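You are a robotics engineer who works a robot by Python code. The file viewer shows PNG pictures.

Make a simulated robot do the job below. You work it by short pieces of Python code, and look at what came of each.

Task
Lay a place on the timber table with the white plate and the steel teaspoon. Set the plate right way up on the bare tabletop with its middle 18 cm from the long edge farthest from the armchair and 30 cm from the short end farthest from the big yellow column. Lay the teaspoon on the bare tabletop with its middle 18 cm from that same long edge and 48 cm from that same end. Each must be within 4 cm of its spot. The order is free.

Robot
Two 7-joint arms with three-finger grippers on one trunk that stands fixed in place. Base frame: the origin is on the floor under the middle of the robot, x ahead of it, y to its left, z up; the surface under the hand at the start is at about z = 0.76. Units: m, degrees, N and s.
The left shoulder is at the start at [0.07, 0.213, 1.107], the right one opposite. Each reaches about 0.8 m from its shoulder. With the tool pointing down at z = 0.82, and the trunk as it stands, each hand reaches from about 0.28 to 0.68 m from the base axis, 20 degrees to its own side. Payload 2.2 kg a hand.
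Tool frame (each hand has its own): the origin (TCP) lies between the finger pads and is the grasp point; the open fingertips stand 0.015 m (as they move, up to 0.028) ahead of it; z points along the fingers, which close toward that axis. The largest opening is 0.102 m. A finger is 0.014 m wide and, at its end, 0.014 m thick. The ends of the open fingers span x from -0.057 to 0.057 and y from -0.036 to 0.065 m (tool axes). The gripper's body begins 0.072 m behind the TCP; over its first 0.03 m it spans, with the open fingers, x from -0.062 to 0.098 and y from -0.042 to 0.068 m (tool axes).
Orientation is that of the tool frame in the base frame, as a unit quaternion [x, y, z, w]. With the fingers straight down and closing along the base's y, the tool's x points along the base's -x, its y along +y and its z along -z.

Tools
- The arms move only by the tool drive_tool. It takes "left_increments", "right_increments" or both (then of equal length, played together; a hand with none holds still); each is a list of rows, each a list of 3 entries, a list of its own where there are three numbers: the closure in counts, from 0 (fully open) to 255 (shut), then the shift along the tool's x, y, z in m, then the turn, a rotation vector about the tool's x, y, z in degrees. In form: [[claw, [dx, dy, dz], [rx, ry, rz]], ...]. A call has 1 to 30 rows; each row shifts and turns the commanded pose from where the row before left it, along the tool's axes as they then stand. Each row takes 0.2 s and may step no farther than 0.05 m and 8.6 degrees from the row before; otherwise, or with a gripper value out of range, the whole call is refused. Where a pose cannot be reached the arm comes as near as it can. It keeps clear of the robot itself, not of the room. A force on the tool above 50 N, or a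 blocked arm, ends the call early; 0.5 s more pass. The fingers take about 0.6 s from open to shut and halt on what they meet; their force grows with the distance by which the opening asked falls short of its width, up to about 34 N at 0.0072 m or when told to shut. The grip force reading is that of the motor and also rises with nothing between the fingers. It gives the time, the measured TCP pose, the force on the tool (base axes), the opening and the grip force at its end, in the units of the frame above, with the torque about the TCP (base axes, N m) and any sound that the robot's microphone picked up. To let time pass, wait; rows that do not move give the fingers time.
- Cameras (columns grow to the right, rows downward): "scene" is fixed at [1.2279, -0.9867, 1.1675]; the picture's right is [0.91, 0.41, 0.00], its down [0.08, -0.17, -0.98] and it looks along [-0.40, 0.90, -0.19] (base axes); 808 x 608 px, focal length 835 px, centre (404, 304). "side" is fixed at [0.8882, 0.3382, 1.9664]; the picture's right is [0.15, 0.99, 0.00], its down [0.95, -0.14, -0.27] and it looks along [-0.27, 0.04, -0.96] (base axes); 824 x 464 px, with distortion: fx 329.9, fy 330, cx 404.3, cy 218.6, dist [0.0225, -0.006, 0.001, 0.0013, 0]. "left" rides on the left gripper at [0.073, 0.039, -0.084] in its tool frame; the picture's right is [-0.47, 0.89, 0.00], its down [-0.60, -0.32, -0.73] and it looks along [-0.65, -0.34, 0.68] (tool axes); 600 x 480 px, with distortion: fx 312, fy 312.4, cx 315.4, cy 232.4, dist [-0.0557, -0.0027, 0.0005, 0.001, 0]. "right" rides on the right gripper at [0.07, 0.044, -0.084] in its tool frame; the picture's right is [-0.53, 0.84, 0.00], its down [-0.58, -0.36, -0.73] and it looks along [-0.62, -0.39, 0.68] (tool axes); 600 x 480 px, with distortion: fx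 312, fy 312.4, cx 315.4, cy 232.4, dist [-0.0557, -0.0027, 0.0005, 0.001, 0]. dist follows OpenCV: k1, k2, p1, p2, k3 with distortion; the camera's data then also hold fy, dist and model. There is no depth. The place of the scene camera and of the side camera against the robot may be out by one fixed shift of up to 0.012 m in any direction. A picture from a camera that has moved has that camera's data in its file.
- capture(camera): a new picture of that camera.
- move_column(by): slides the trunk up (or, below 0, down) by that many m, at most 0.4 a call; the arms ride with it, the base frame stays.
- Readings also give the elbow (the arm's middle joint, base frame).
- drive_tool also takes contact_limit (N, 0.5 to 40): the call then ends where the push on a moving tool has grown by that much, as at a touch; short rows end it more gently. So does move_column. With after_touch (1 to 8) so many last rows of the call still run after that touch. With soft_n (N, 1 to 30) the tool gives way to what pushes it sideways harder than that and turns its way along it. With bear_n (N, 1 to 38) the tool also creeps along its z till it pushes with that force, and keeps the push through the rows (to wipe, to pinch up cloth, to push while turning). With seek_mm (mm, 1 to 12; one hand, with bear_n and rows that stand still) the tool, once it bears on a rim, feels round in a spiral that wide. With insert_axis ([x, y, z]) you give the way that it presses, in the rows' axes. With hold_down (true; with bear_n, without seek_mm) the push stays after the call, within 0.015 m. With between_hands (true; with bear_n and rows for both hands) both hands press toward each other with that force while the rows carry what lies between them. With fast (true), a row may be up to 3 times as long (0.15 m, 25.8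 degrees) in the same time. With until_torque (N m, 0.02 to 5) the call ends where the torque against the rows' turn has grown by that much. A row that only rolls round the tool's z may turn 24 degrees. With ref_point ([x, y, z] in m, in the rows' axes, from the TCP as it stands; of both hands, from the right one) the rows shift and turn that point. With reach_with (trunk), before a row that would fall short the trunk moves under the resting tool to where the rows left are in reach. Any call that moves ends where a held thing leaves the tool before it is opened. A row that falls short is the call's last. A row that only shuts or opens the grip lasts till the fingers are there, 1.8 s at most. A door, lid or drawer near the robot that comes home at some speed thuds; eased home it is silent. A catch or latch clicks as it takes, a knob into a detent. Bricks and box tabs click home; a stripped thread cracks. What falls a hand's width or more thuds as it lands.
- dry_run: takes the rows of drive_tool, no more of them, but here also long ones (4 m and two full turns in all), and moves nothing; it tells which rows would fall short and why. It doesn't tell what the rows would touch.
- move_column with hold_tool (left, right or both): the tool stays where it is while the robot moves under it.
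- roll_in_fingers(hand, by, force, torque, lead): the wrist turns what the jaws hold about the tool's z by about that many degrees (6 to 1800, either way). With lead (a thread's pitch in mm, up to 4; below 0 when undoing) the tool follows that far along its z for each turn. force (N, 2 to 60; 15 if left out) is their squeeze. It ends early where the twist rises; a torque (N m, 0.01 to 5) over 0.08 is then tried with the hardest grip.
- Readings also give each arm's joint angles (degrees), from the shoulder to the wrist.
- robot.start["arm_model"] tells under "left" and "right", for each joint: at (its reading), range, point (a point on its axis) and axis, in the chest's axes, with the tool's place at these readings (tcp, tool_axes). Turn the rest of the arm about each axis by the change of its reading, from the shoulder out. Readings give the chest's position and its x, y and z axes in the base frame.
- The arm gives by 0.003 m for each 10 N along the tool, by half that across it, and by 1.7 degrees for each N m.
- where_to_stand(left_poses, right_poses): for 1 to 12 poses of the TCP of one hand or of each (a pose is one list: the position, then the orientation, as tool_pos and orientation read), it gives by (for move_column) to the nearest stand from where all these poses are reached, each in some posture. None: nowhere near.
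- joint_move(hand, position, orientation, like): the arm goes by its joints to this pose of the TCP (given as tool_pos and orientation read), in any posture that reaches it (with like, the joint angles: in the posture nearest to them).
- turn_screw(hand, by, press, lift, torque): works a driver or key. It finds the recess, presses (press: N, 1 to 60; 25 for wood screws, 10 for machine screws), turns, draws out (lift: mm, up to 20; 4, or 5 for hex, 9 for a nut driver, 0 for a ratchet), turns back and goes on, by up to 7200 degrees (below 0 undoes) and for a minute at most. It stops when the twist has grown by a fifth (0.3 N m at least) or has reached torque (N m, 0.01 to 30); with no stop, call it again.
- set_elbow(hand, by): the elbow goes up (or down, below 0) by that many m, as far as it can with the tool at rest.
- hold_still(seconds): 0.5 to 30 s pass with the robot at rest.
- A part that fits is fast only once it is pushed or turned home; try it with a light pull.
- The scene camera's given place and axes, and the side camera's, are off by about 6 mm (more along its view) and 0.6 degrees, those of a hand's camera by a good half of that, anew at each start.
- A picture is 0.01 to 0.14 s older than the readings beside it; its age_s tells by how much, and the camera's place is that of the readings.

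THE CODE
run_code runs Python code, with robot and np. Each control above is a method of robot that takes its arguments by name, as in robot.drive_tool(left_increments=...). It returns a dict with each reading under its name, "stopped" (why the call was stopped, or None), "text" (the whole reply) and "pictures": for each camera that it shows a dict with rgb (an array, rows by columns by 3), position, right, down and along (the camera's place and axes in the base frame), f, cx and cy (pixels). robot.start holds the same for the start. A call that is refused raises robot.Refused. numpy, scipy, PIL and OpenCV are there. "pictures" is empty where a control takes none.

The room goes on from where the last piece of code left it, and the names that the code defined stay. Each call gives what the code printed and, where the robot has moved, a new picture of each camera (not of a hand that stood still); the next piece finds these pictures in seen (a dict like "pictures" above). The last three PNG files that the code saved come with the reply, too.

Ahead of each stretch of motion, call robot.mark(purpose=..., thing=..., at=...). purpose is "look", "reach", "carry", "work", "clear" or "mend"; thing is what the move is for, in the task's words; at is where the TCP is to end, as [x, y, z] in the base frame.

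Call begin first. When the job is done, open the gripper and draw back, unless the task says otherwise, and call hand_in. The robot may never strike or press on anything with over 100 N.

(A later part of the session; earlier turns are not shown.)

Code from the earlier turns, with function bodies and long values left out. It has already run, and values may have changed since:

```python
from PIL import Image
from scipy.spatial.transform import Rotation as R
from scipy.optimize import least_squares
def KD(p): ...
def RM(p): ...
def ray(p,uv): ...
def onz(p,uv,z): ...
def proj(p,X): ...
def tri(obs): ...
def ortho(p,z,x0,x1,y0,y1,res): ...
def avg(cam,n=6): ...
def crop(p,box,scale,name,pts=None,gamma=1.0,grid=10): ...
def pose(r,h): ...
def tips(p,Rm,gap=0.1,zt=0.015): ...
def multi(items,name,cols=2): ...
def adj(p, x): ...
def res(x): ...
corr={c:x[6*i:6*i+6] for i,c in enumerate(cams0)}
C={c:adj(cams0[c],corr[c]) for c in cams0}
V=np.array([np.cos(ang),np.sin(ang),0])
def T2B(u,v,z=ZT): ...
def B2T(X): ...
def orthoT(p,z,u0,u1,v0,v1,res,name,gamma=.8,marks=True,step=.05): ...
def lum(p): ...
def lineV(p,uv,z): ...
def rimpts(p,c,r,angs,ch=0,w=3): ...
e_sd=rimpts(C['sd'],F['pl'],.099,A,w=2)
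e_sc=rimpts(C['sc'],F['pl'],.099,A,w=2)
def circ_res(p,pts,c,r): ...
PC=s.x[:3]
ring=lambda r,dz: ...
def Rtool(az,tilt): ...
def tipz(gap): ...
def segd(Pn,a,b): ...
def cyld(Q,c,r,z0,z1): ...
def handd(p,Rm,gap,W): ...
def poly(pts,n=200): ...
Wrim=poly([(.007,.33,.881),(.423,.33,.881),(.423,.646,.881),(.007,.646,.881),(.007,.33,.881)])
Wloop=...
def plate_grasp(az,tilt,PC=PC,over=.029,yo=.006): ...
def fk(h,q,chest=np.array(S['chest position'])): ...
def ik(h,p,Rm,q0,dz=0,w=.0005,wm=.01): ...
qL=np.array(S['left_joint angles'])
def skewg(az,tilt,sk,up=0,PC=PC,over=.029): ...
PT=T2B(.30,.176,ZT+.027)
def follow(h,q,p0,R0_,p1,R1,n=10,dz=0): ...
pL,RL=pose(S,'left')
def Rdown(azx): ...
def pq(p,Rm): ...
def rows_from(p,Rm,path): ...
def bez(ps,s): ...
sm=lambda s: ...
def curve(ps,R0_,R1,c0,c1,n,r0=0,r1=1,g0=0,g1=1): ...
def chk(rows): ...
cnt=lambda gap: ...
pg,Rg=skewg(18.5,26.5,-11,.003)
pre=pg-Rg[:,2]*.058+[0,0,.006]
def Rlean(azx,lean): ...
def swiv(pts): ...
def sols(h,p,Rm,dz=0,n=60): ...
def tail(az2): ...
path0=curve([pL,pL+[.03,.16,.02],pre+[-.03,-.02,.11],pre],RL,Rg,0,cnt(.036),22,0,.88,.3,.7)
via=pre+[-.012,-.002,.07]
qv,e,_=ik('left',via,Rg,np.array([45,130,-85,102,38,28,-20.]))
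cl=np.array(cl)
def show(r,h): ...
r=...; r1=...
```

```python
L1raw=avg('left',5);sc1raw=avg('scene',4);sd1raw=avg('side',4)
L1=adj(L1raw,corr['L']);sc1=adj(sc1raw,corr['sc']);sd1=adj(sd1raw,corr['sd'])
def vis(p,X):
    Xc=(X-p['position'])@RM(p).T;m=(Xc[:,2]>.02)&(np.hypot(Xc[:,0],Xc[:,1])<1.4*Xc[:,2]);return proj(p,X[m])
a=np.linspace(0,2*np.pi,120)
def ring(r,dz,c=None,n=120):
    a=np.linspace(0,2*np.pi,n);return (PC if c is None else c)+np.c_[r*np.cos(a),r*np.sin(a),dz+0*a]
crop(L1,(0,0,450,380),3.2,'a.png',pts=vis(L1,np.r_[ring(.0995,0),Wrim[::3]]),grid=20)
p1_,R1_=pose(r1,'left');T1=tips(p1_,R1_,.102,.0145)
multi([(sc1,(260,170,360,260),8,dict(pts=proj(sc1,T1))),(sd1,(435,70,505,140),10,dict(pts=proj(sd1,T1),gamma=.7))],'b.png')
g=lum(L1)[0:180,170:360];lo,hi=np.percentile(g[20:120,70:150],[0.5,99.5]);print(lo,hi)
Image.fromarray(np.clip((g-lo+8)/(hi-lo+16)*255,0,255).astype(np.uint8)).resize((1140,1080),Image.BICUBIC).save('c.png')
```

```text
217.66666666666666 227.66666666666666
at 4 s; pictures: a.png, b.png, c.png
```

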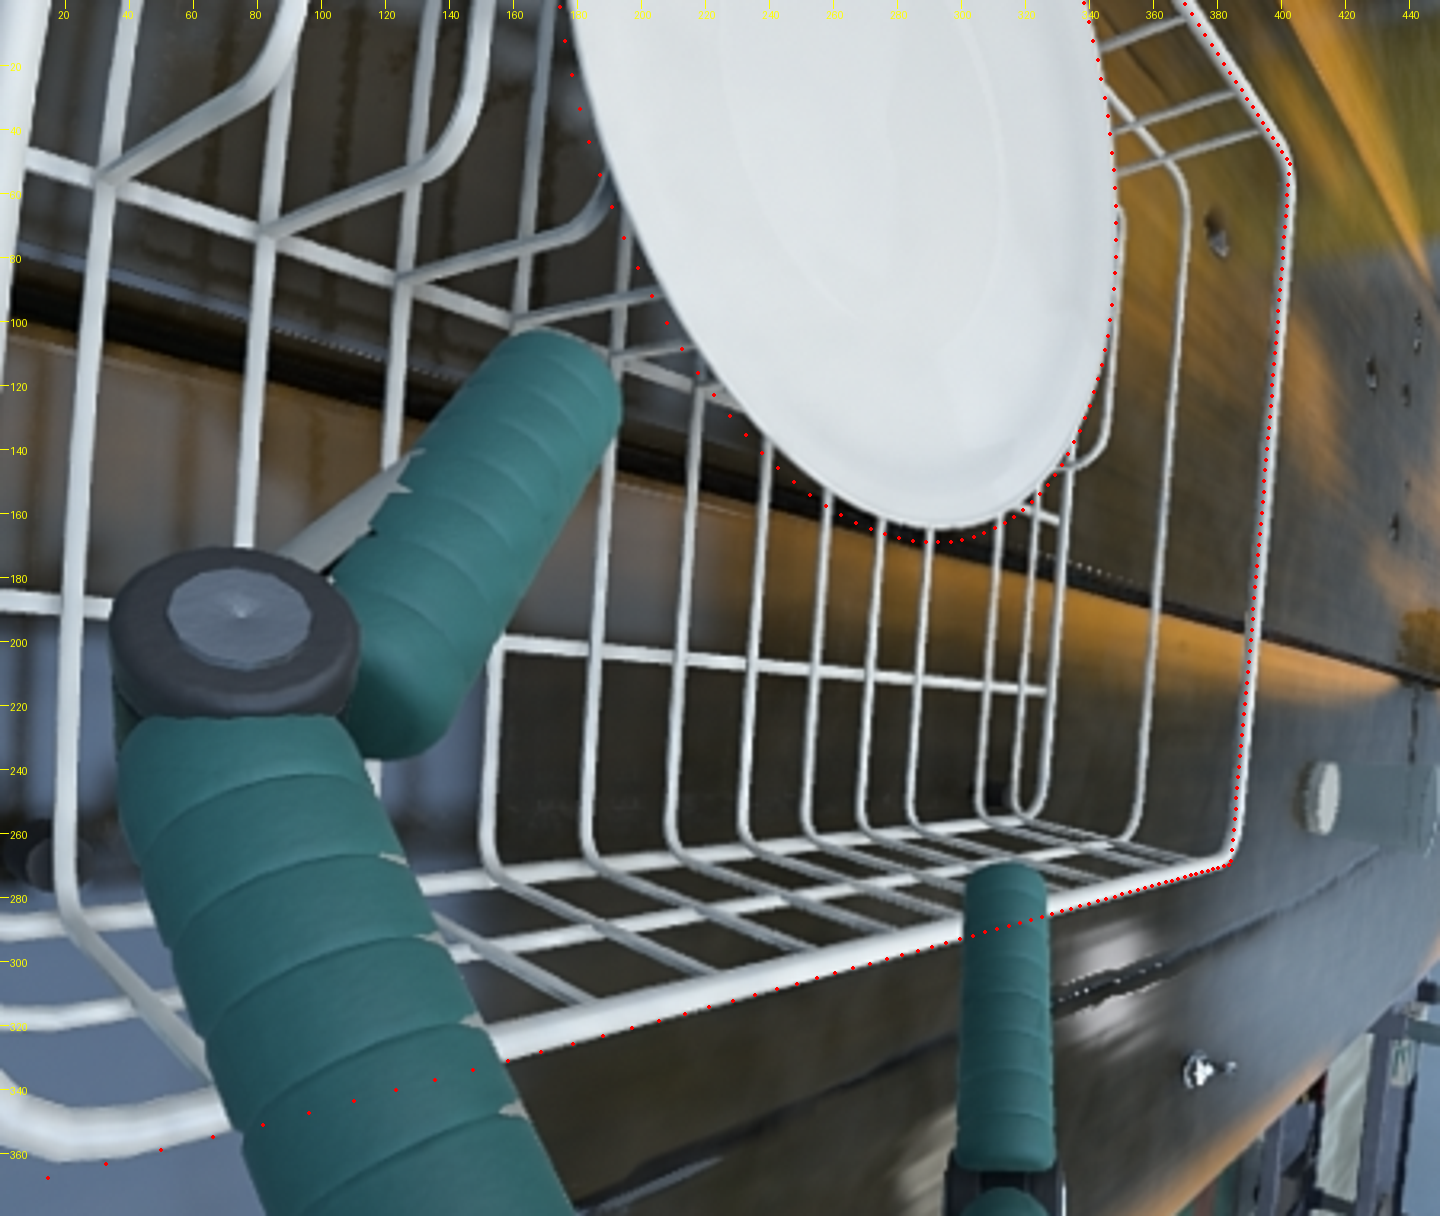

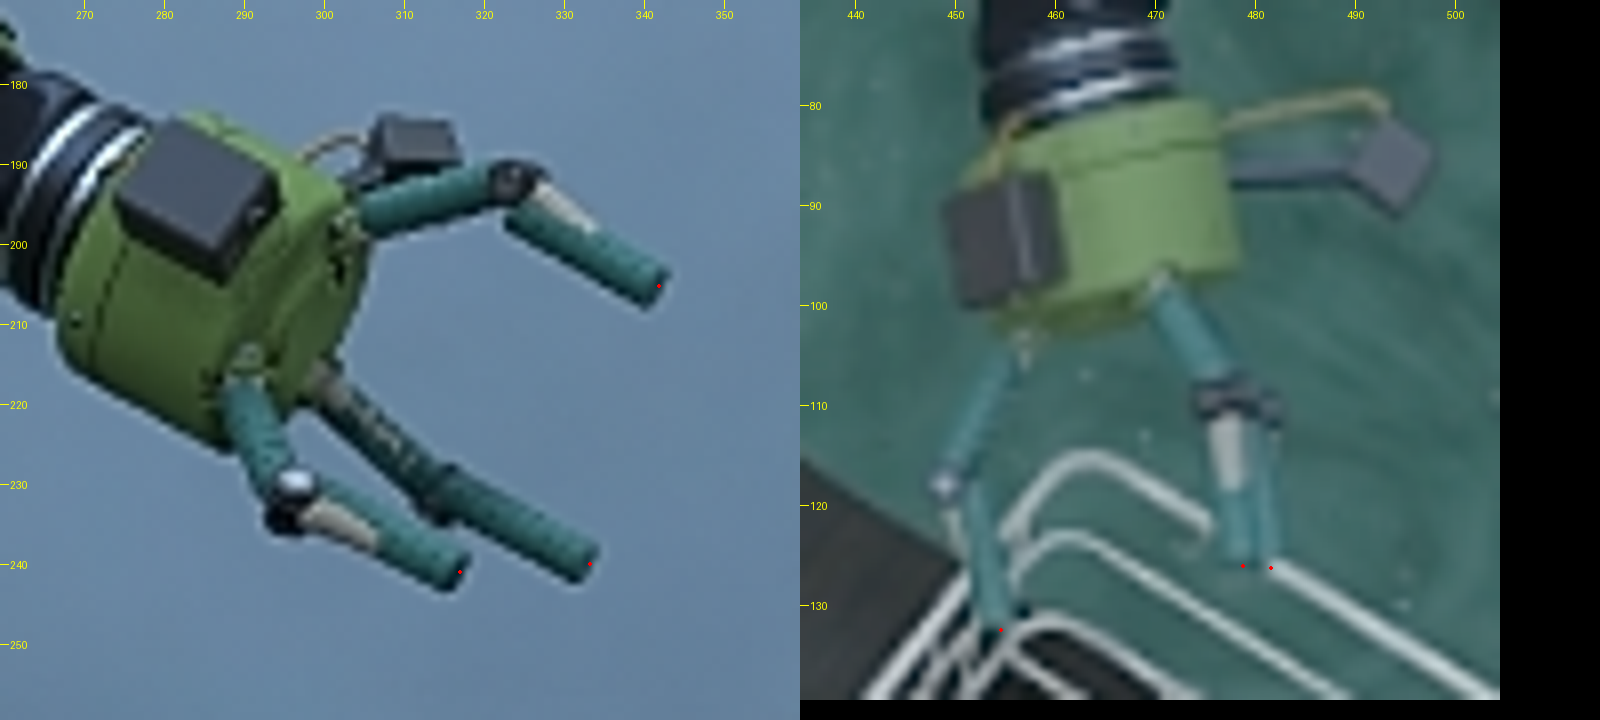

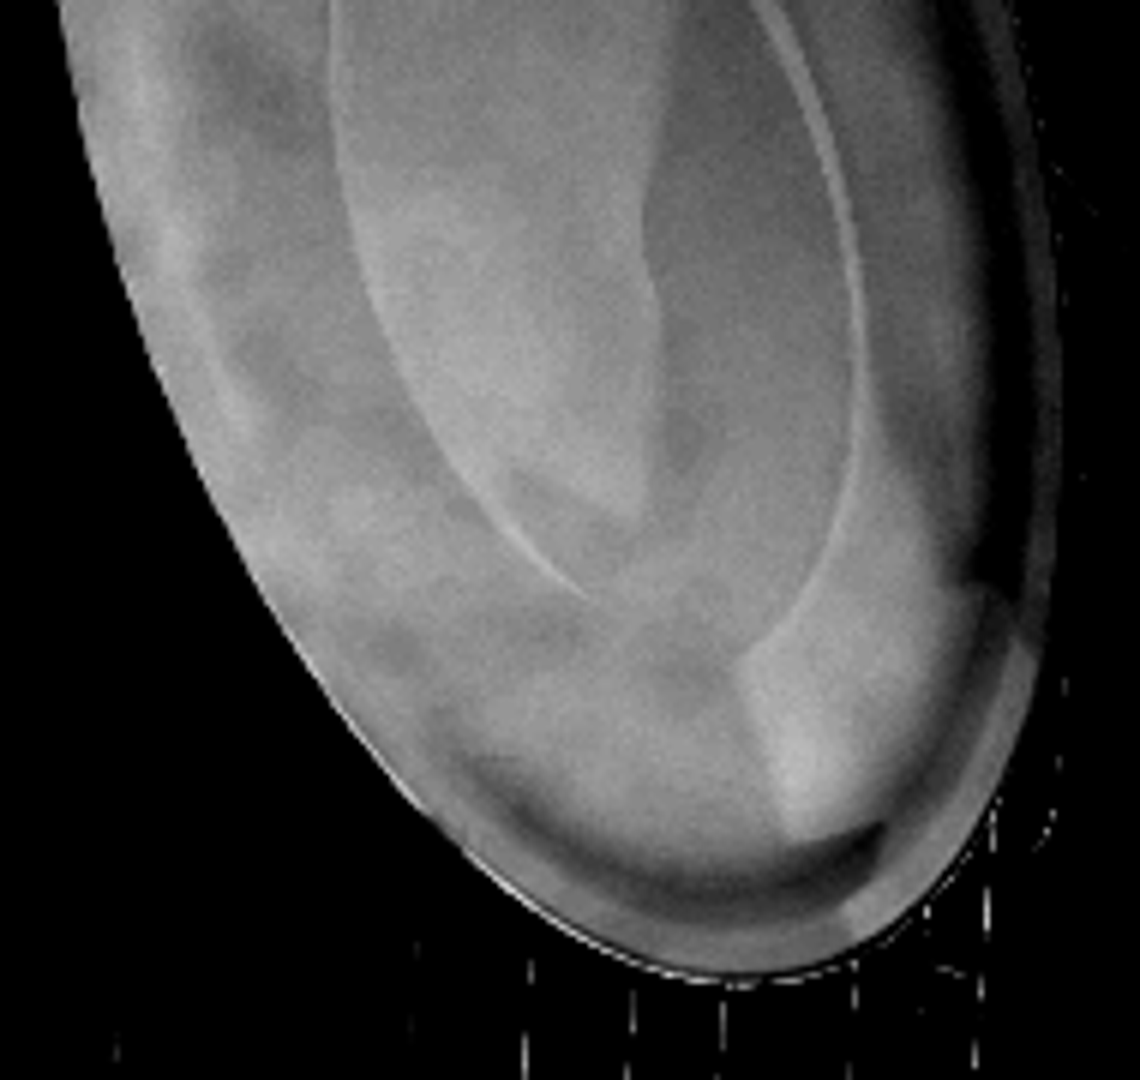

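```python
def rimpts2(p,c,r,angs,w=8):
    o=[]
    for a in angs:
        q=proj(p,c+r*np.array([np.cos(a),np.sin(a),0]))
        if 5<q[1]<470 and 5<q[0]<595: o.append(rimpts(p,c,r,[a],w=w)[0])
    return np.array(o)
e_L1=rimpts2(L1,PC,.098,np.radians(np.arange(0,360,5)))
def circ_res(p,pts,c,r):
    # pixel distance via plane intersection
    pts=np.atleast_2d(pts)
    f=lambda q:np.linalg.norm((np.atleast_2d(onz(p,q,c[2]))-c)[:,:2],axis=1)-r
    d=f(pts);g=np.hypot(f(pts+[.05,0])-d,f(pts+[0,.05])-d)/.05
    return d/g
def f(x):
    Lx=adj(L1raw,corr['L']+x[4:10])
    return np.r_[circ_res(C['sd'],e_sd,x[:3]+[x[11],x[12],0],x[3]+x[10])/.7,circ_res(C['sc'],e_sc,x[:3]+[x[13],0,x[14]],x[3]+x[10]*.6)/.7,circ_res(Lx,e_L1,x[:3],x[3])/.7,x[4:7]/np.radians(.15),x[7:10]/.0015,x[10]/.001,x[11:15]/.001]
s=least_squares(f,np.r_[PC,.099,np.zeros(11)],loss='soft_l1',x_scale=.001);print(s.x,np.median(np.abs(s.fun)))
PC1=s.x[:3];PR1=s.x[3];dL=s.x[4:10];Lx=adj(L1raw,corr['L']+dL)
cv=lambda l:np.array(l)/6+[170-.5,-.5]
for n,l in dict(well=[(332,50),(340,170),(372,300),(440,450),(520,550),(590,598),(790,615),(830,555),(858,450),(858,300),(830,160),(775,20)],lip=[(1010,200),(1025,400),(1012,610),(985,720),(940,810),(860,895),(740,922),(600,890),(500,820)],band=[(920,60),(960,250),(975,450),(950,620),(880,790),(730,865),(600,835),(500,765)]).items():
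    s2=least_squares(lambda y:circ_res(Lx,cv(l),PC1+[0,0,y[1]],y[0]),[.07,-.005],x_scale=.001);print(n,s2.x,s2.fun.round(1))
for z in (.879,.881,.883): print(z,B2T(onz(Lx,[(50,352),(180,320),(280,294),(350,277)],z))[:,:2].ravel(),B2T(onz(Lx,[(14,2),(8,50),(3,95)],z))[:,:2].ravel())
print(B2T(onz(Lx,[(90,0),(150,0)],.856)),B2T(onz(Lx,[(32,56),(82,72),(125,87),(160,100)],.779)))
```

```text
[ 0.481   0.6762  0.8787  0.0996 -0.0005  0.0027 -0.0025 -0.0004  0.0027
  0.0001  0.0005 -0.0007 -0.0004  0.0001 -0.0003] 0.3475623452149242
well [ 0.0523 -0.0138] [ 1.3  1.1  0.7  0.2 -1.1 -3.   0.9  0.8  0.4 -0.1 -0.4 -0.7]
lip [ 0.0898 -0.0041] [-0.8 -1.3 -0.3  0.6  0.9  1.4 -0.4 -0.1 -0.6]
band [ 0.0809 -0.0097] [-0.8 -1.1 -0.3 -0.2  2.   0.9 -0.2 -1.1]
0.879 [0.032  0.3301 0.0959 0.3302 0.1873 0.3307 0.3142 0.3295] [0.0134 0.4689 0.0137 0.4501 0.0138 0.433 ]
0.881 [0.0315 0.3309 0.0945 0.331  0.1848 0.3315 0.3101 0.3303] [0.0131 0.468  0.0134 0.4495 0.0134 0.4326]
0.883 [0.0309 0.3318 0.0932 0.3319 0.1823 0.3323 0.306  0.3311] [0.0127 0.4671 0.0131 0.4488 0.0131 0.4321]
[[0.0474 0.4956 0.856 ]
 [0.0777 0.5125 0.856 ]] [[0.0422 0.4849 0.779 ]
 [0.072  0.4852 0.779 ]
 [0.1023 0.4851 0.779 ]
 [0.1314 0.4845 0.779 ]]
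at 4 s; pictures: none, as the robot has not moved
```

```python
PC=PC1.copy();corr['L']=corr['L']+dL
Wrim=poly([(.03,.331,.881),(.423,.331,.881),(.423,.646,.881),(.012,.646,.881),(.012,.35,.881),(.017,.336,.881),(.03,.331,.881)])
pg,Rg=skewg(19,26.5,-12,.002,PC)
print(pg,[handd(pg,Rg,g,W) for g in (.04,.012) for W in (Wrim,Wloop)])
pre=pg-Rg[:,2]*.045
p0,R0_=pose(r1,'left')
path=curve([p0,p0+[-.002,0,-.04],pre-Rg[:,2]*.025,pre],R0_,Rg,0,cnt(.04),9,0,1,0,.55)
print([round(float(min(handd(p,Rm,.102*(1-c/255),Wrim).values()))-.004,3) for c,p,Rm in path])
ok=[]
for az2 in (-45,-35,-25):
    t=robot.dry_run(left_increments=rows_from(p0,R0_,path+tail(az2)))['text'];print(az2,t);ok.append('every row' in t)
if any(ok):
    r=robot.drive_tool(left_increments=rows_from(p0,R0_,path));show(r,'left');r2=r
```

```text
[0.3847 0.647  0.8757] [{'body': np.float64(0.013382340923107555), 'fing': np.float64(0.032202960867498534)}, {'body': np.float64(0.07626132657599023), 'fing': np.float64(0.007392054876312307)}, {'body': np.float64(0.013382340923107555), 'fing': np.float64(0.032202960867498534)}, {'body': np.float64(0.07626132657599023), 'fing': np.float64(0.014726759679636044)}]
[0.061, 0.053, 0.043, 0.035, 0.026, 0.016, 0.011, 0.009, 0.009]
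-45 every row is in reach
-35 every row is in reach
-25 every row is in reach
stopped None t 5.8
  tool_pos [0.3465, 0.6444, 0.8951]
  orientation [0.534, 0.657, 0.375, 0.377]
  ft_force [0.5, -0.8, -0.2]
  torque [-0.01, 0.02, 0.0]
  finger_gap 0.0377
  gripper_force 0.1
  joint angles [63.3, 117.0, -102.9, 94.6, 36.7, 21.8, -31.0]
  elbow [-0.0325, 0.4953, 1.1513]
  {"left joints allow a turn about the tool's z of": [220.0, -220.0], 'trunk travel left (down, up)': [-0.645, 0.295], 'chest position': [0.0002, -0.0003, 1.1062]}
at 6 s; pictures: scene, left, side
```

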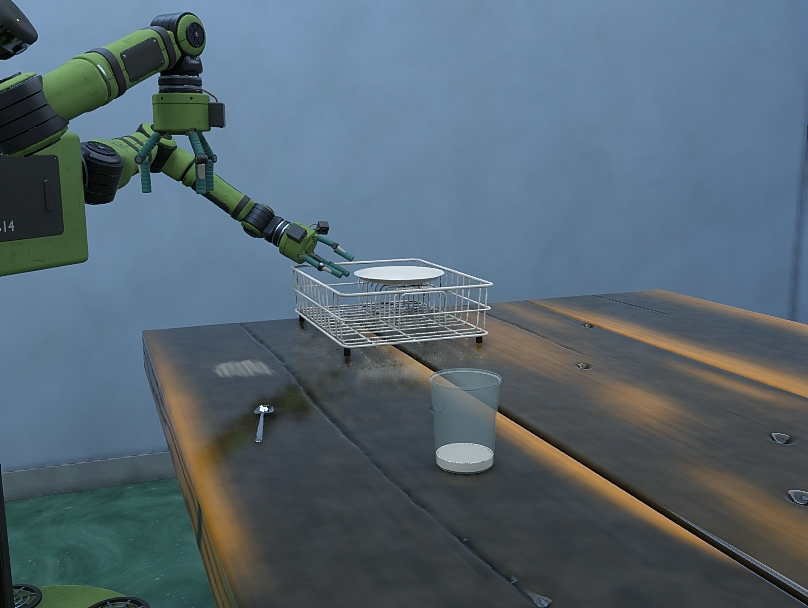

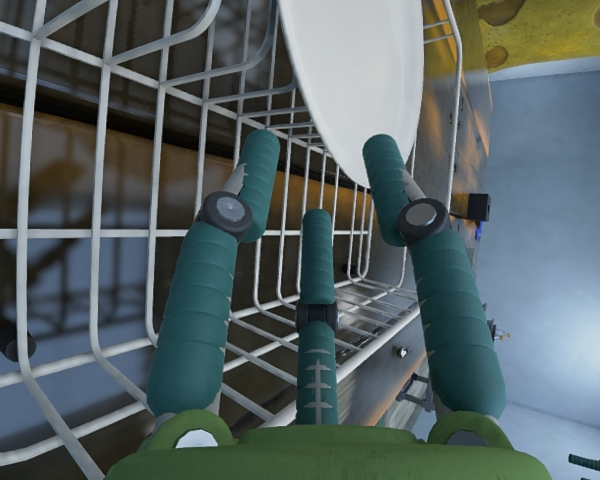

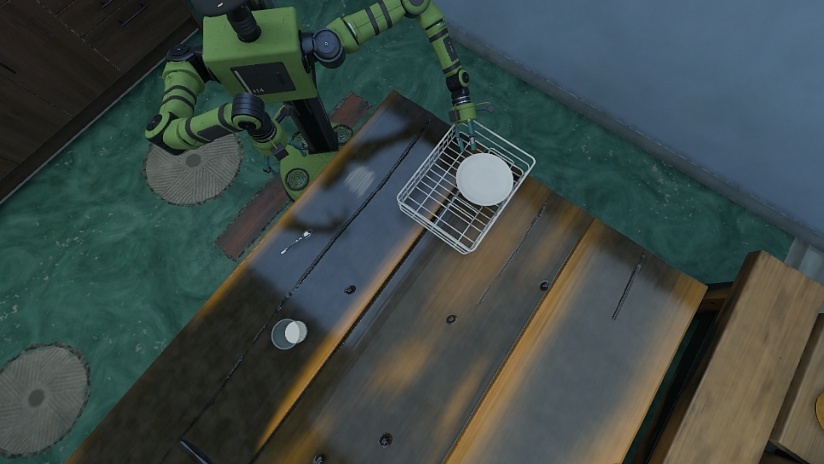

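```python
L2=adj(avg('left',3),corr['L']);sc2=adj(avg('scene',4),corr['sc'])
p2_,R2_=pose(r2,'left');print(pre,p2_,R.from_matrix(Rg.T@R2_).as_rotvec(degrees=True))
T2=tips(p2_,R2_,.039,.0275);Tg=tips(pg,Rg,.039,.0275)
crop(L2,(150,0,480,330),3.6,'a.png',pts=vis(L2,np.r_[ring(.0996,0),Wrim[::3],T2,Tg]),grid=20)
crop(sc2,(265,210,405,300),10,'b.png',pts=proj(sc2,np.r_[T2,Tg]))
e_L2=rimpts2(L2,PC,.0996,np.radians(np.arange(0,360,4)),w=6);e_L2=e_L2[(e_L2[:,1]<125)|(e_L2[:,0]<355)]
s=least_squares(lambda x:np.r_[circ_res(L2,e_L2,x,.0996),(x-PC)/.002],PC,x_scale=.001,loss='soft_l1');print(s.x,s.x-PC)
```

```text
[0.3445 0.6431 0.8953] [0.3465 0.6444 0.8951] [-0.1494  0.0791 -0.1761]
[0.4798 0.6756 0.8779] [-0.0012 -0.0006 -0.0008]
at 6 s; pictures: a.png, b.png
```

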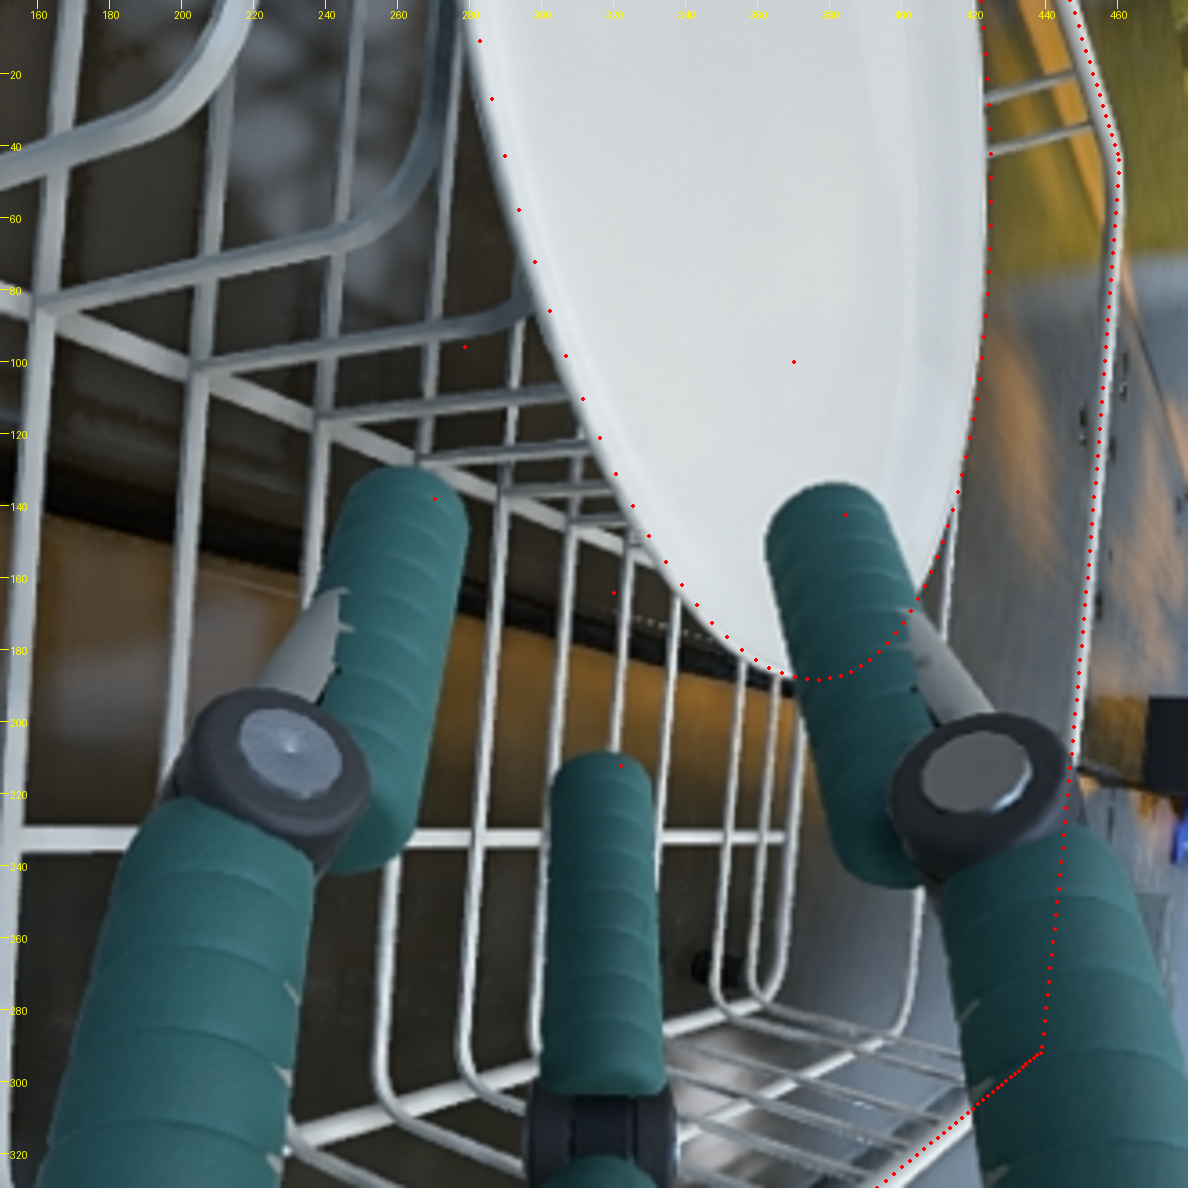

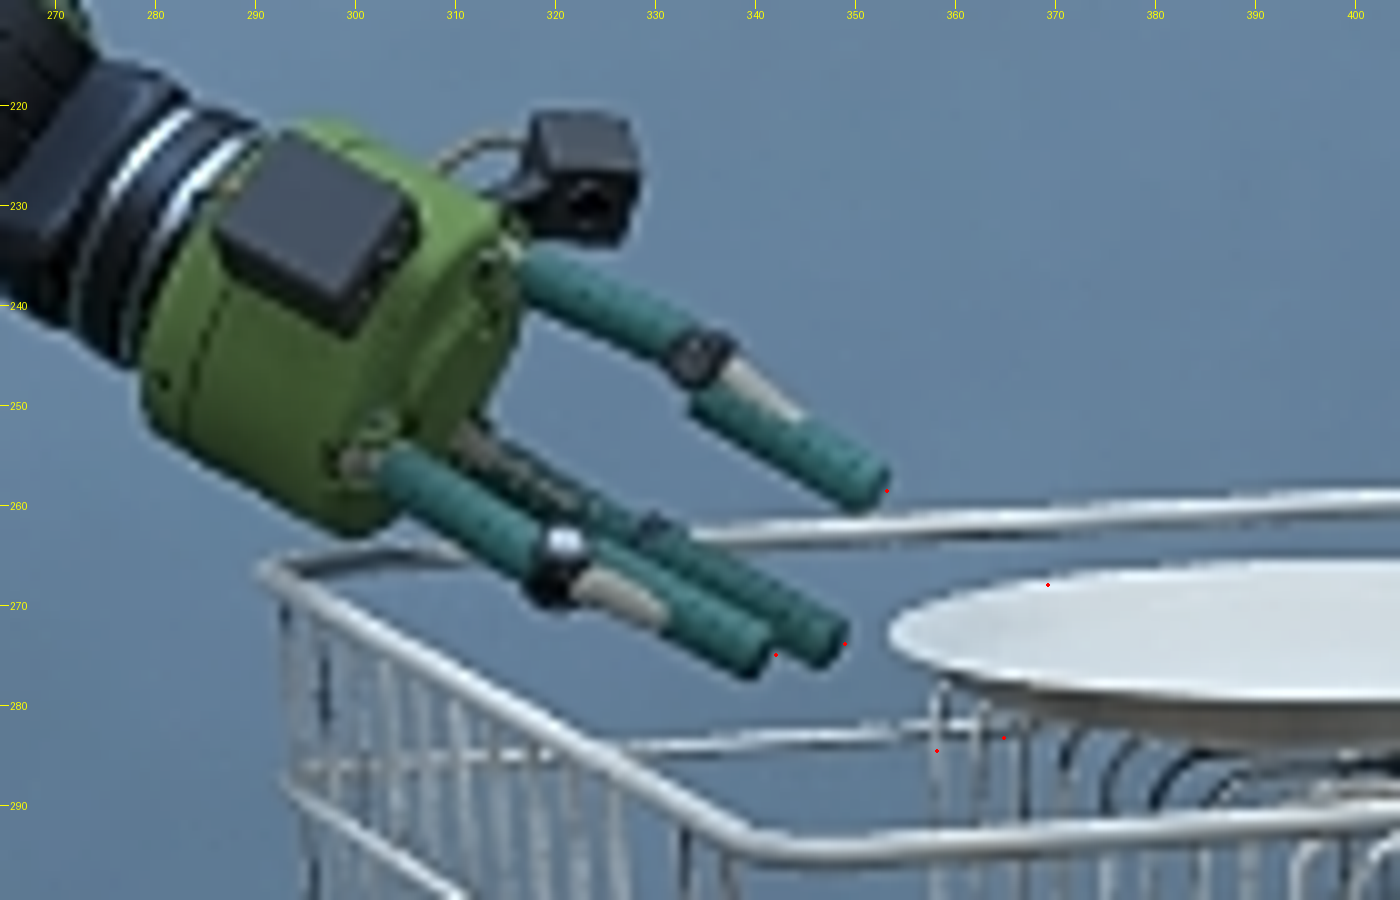

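```python
c=int(round(cnt(.04)))
r=robot.drive_tool(left_increments=[[c,[0,0,.009],[0,0,0]] for _ in range(5)],contact_limit=3.5);show(r,'left');r3=r
print(pg)
sc3=adj(avg('scene',3),corr['sc']);crop(sc3,(265,210,465,310),7,'b.png',pts=proj(sc3,np.r_[tips(*pose(r,'left'),.039,.0275),ring(.0996,0,n=40)]))
```

```text
stopped None t 8.0
  tool_pos [0.3851, 0.6466, 0.8749]
  orientation [0.534, 0.657, 0.375, 0.377]
  ft_force [0.4, -0.8, -1.0]
  torque [0.0, 0.01, 0.05]
  finger_gap 0.0377
  gripper_force 0.2
  joint angles [66.3, 109.2, -104.7, 88.9, 38.7, 19.6, -32.4]
  elbow [-0.0011, 0.5105, 1.1289]
  {"left joints allow a turn about the tool's z of": [220.0, -220.0], 'trunk travel left (down, up)': [-0.645, 0.295], 'chest position': [0.0003, -0.0003, 1.1062]}
[0.3847 0.647  0.8757]
at 8 s; pictures: scene, left, side, b.png
```

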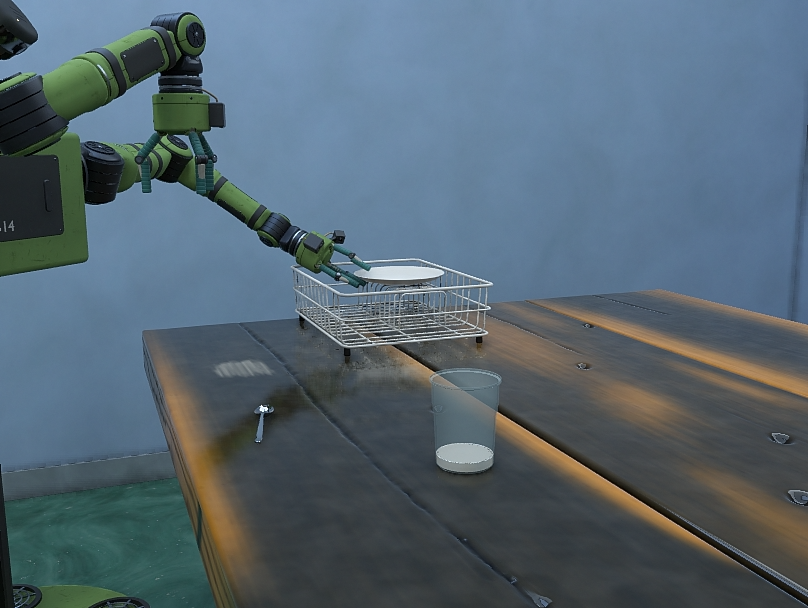

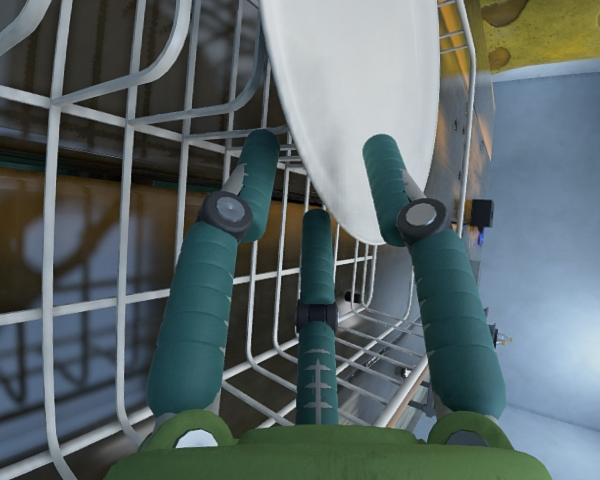

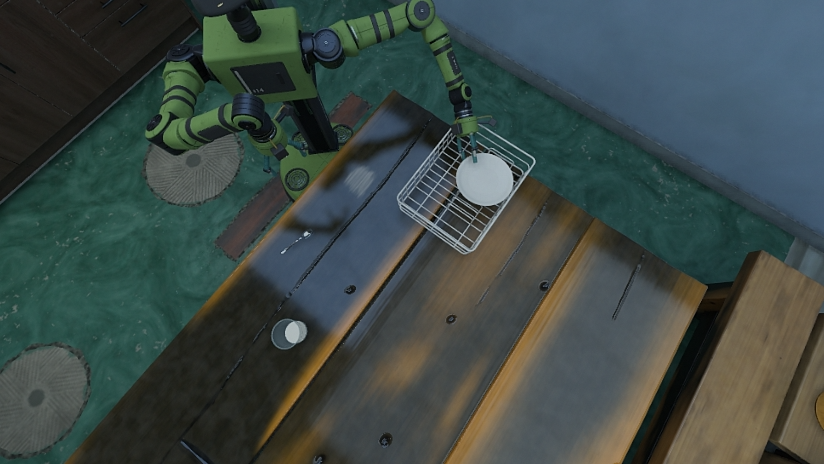

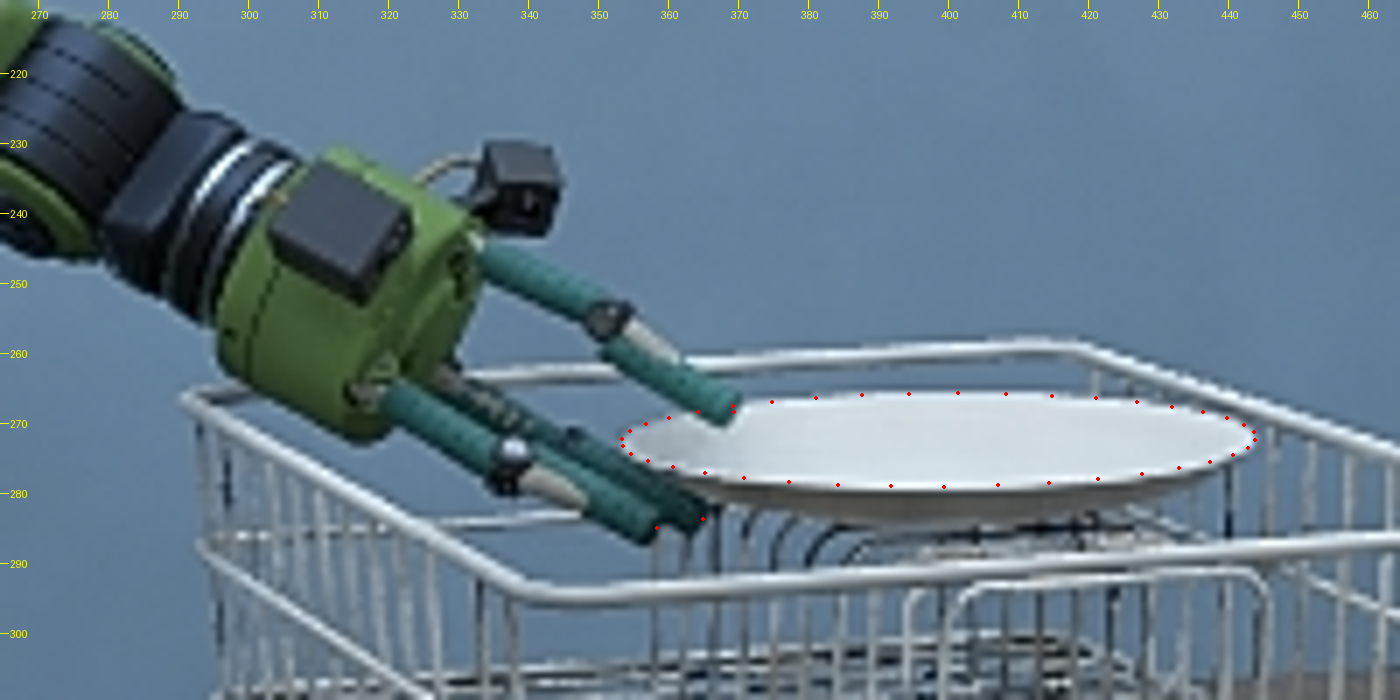

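```python
Z=[0,0,0]
r=robot.drive_tool(left_increments=[[185,[0,.0005,.0005],Z],[210,[0,.0005,.0005],Z],[230,Z,Z],[255,Z,Z],[255,Z,Z]]);show(r,'left');r4=r
sc3=adj(avg('scene',3),corr['sc']);crop(sc3,(265,210,465,310),7,'b.png',pts=proj(sc3,ring(.0996,0,n=40)))
```

```text
stopped None t 9.7
  tool_pos [0.3869, 0.6471, 0.8763]
  orientation [0.533, 0.653, 0.38, 0.381]
  ft_force [0.1, 0.0, 1.5]
  torque [0.1, -0.41, -0.07]
  finger_gap 0.008
  gripper_force 34.3
  joint angles [67.5, 109.1, -105.5, 88.5, 39.3, 20.0, -33.4]
  elbow [-0.001, 0.5059, 1.1267]
  {"left joints allow a turn about the tool's z of": [220.0, -220.0], 'trunk travel left (down, up)': [-0.645, 0.295], 'chest position': [-0.0001, -0.0008, 1.1063]}
at 10 s; pictures: scene, left, side, b.png
```

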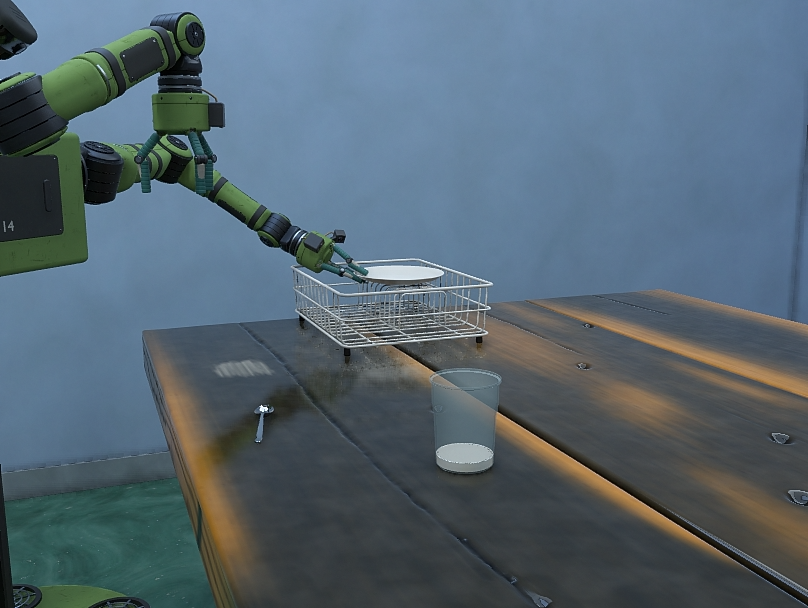

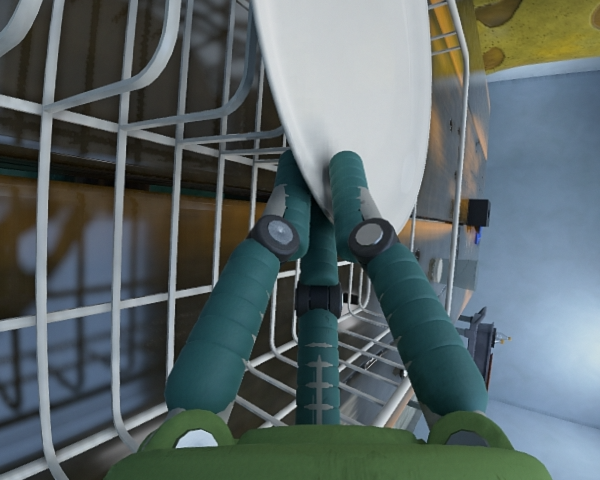

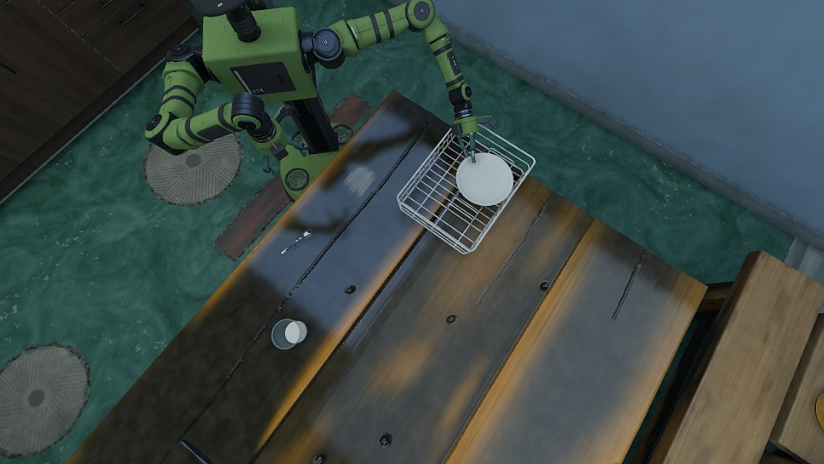

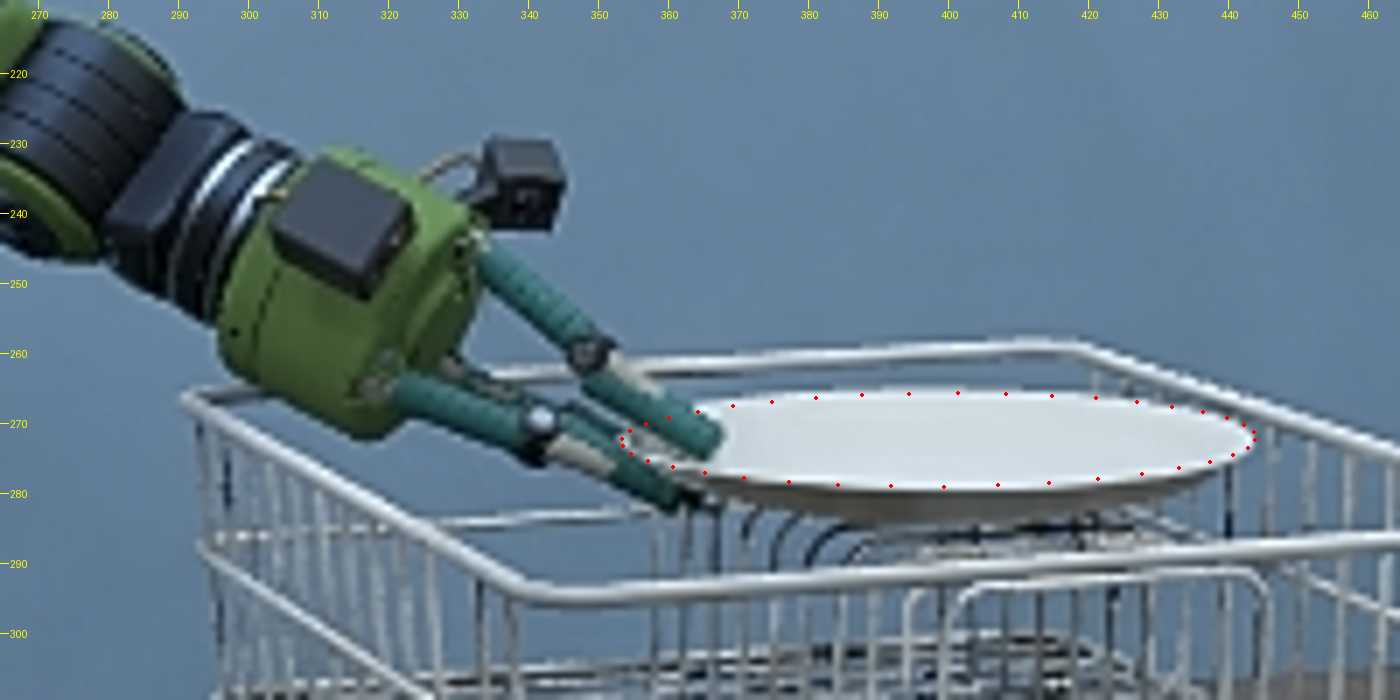

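```python
pc=pg+Rg@[0,.001,.001];Rc=Rg.copy()   # commanded pose
def pitchR(az,deg): # positive: far side down
    a=np.radians(az);return R.from_rotvec(np.radians(deg)*np.array([-np.sin(a),np.cos(a),0])).as_matrix()
pl_,Rl_=skewg(-23,26,-12,0,PT)
robot.mark(purpose='carry',thing='white plate',at=[float(v) for v in pl_])
p1=pc+[0,0,.07]-V*.02;R1=pitchR(19,-3)@Rc
path=curve([pc,pc+[0,0,.04]-V*.004,p1],Rc,R1,255,255,9,.25,1)
print([round(float(min(handd(p,Rm,.01,Wrim).values()))-.004,3) for c,p,Rm in path])
r=robot.drive_tool(left_increments=rows_from(pc,Rc,path));show(r,'left');r5=r;pc,Rc=p1,R1
sc5=adj(avg('scene',3),corr['sc']);crop(sc5,(255,180,465,310),7,'b.png')
```

```text
[0.013, 0.018, 0.026, 0.033, 0.041, 0.047, 0.052, 0.055, 0.056]
stopped None t 11.9
  tool_pos [0.3723, 0.633, 0.9458]
  orientation [0.53, 0.644, 0.393, 0.386]
  ft_force [-0.1, -0.7, -4.2]
  torque [-0.09, 0.3, 0.0]
  finger_gap 0.0072
  gripper_force 33.8
  joint angles [58.9, 118.9, -91.8, 99.2, 34.1, 17.0, -25.5]
  elbow [-0.0358, 0.4926, 1.1677]
  {"left joints allow a turn about the tool's z of": [230.0, -220.0], 'trunk travel left (down, up)': [-0.645, 0.295], 'chest position': [0.0022, 0.0006, 1.1069]}
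at 12 s; pictures: scene, left, side, b.png
```

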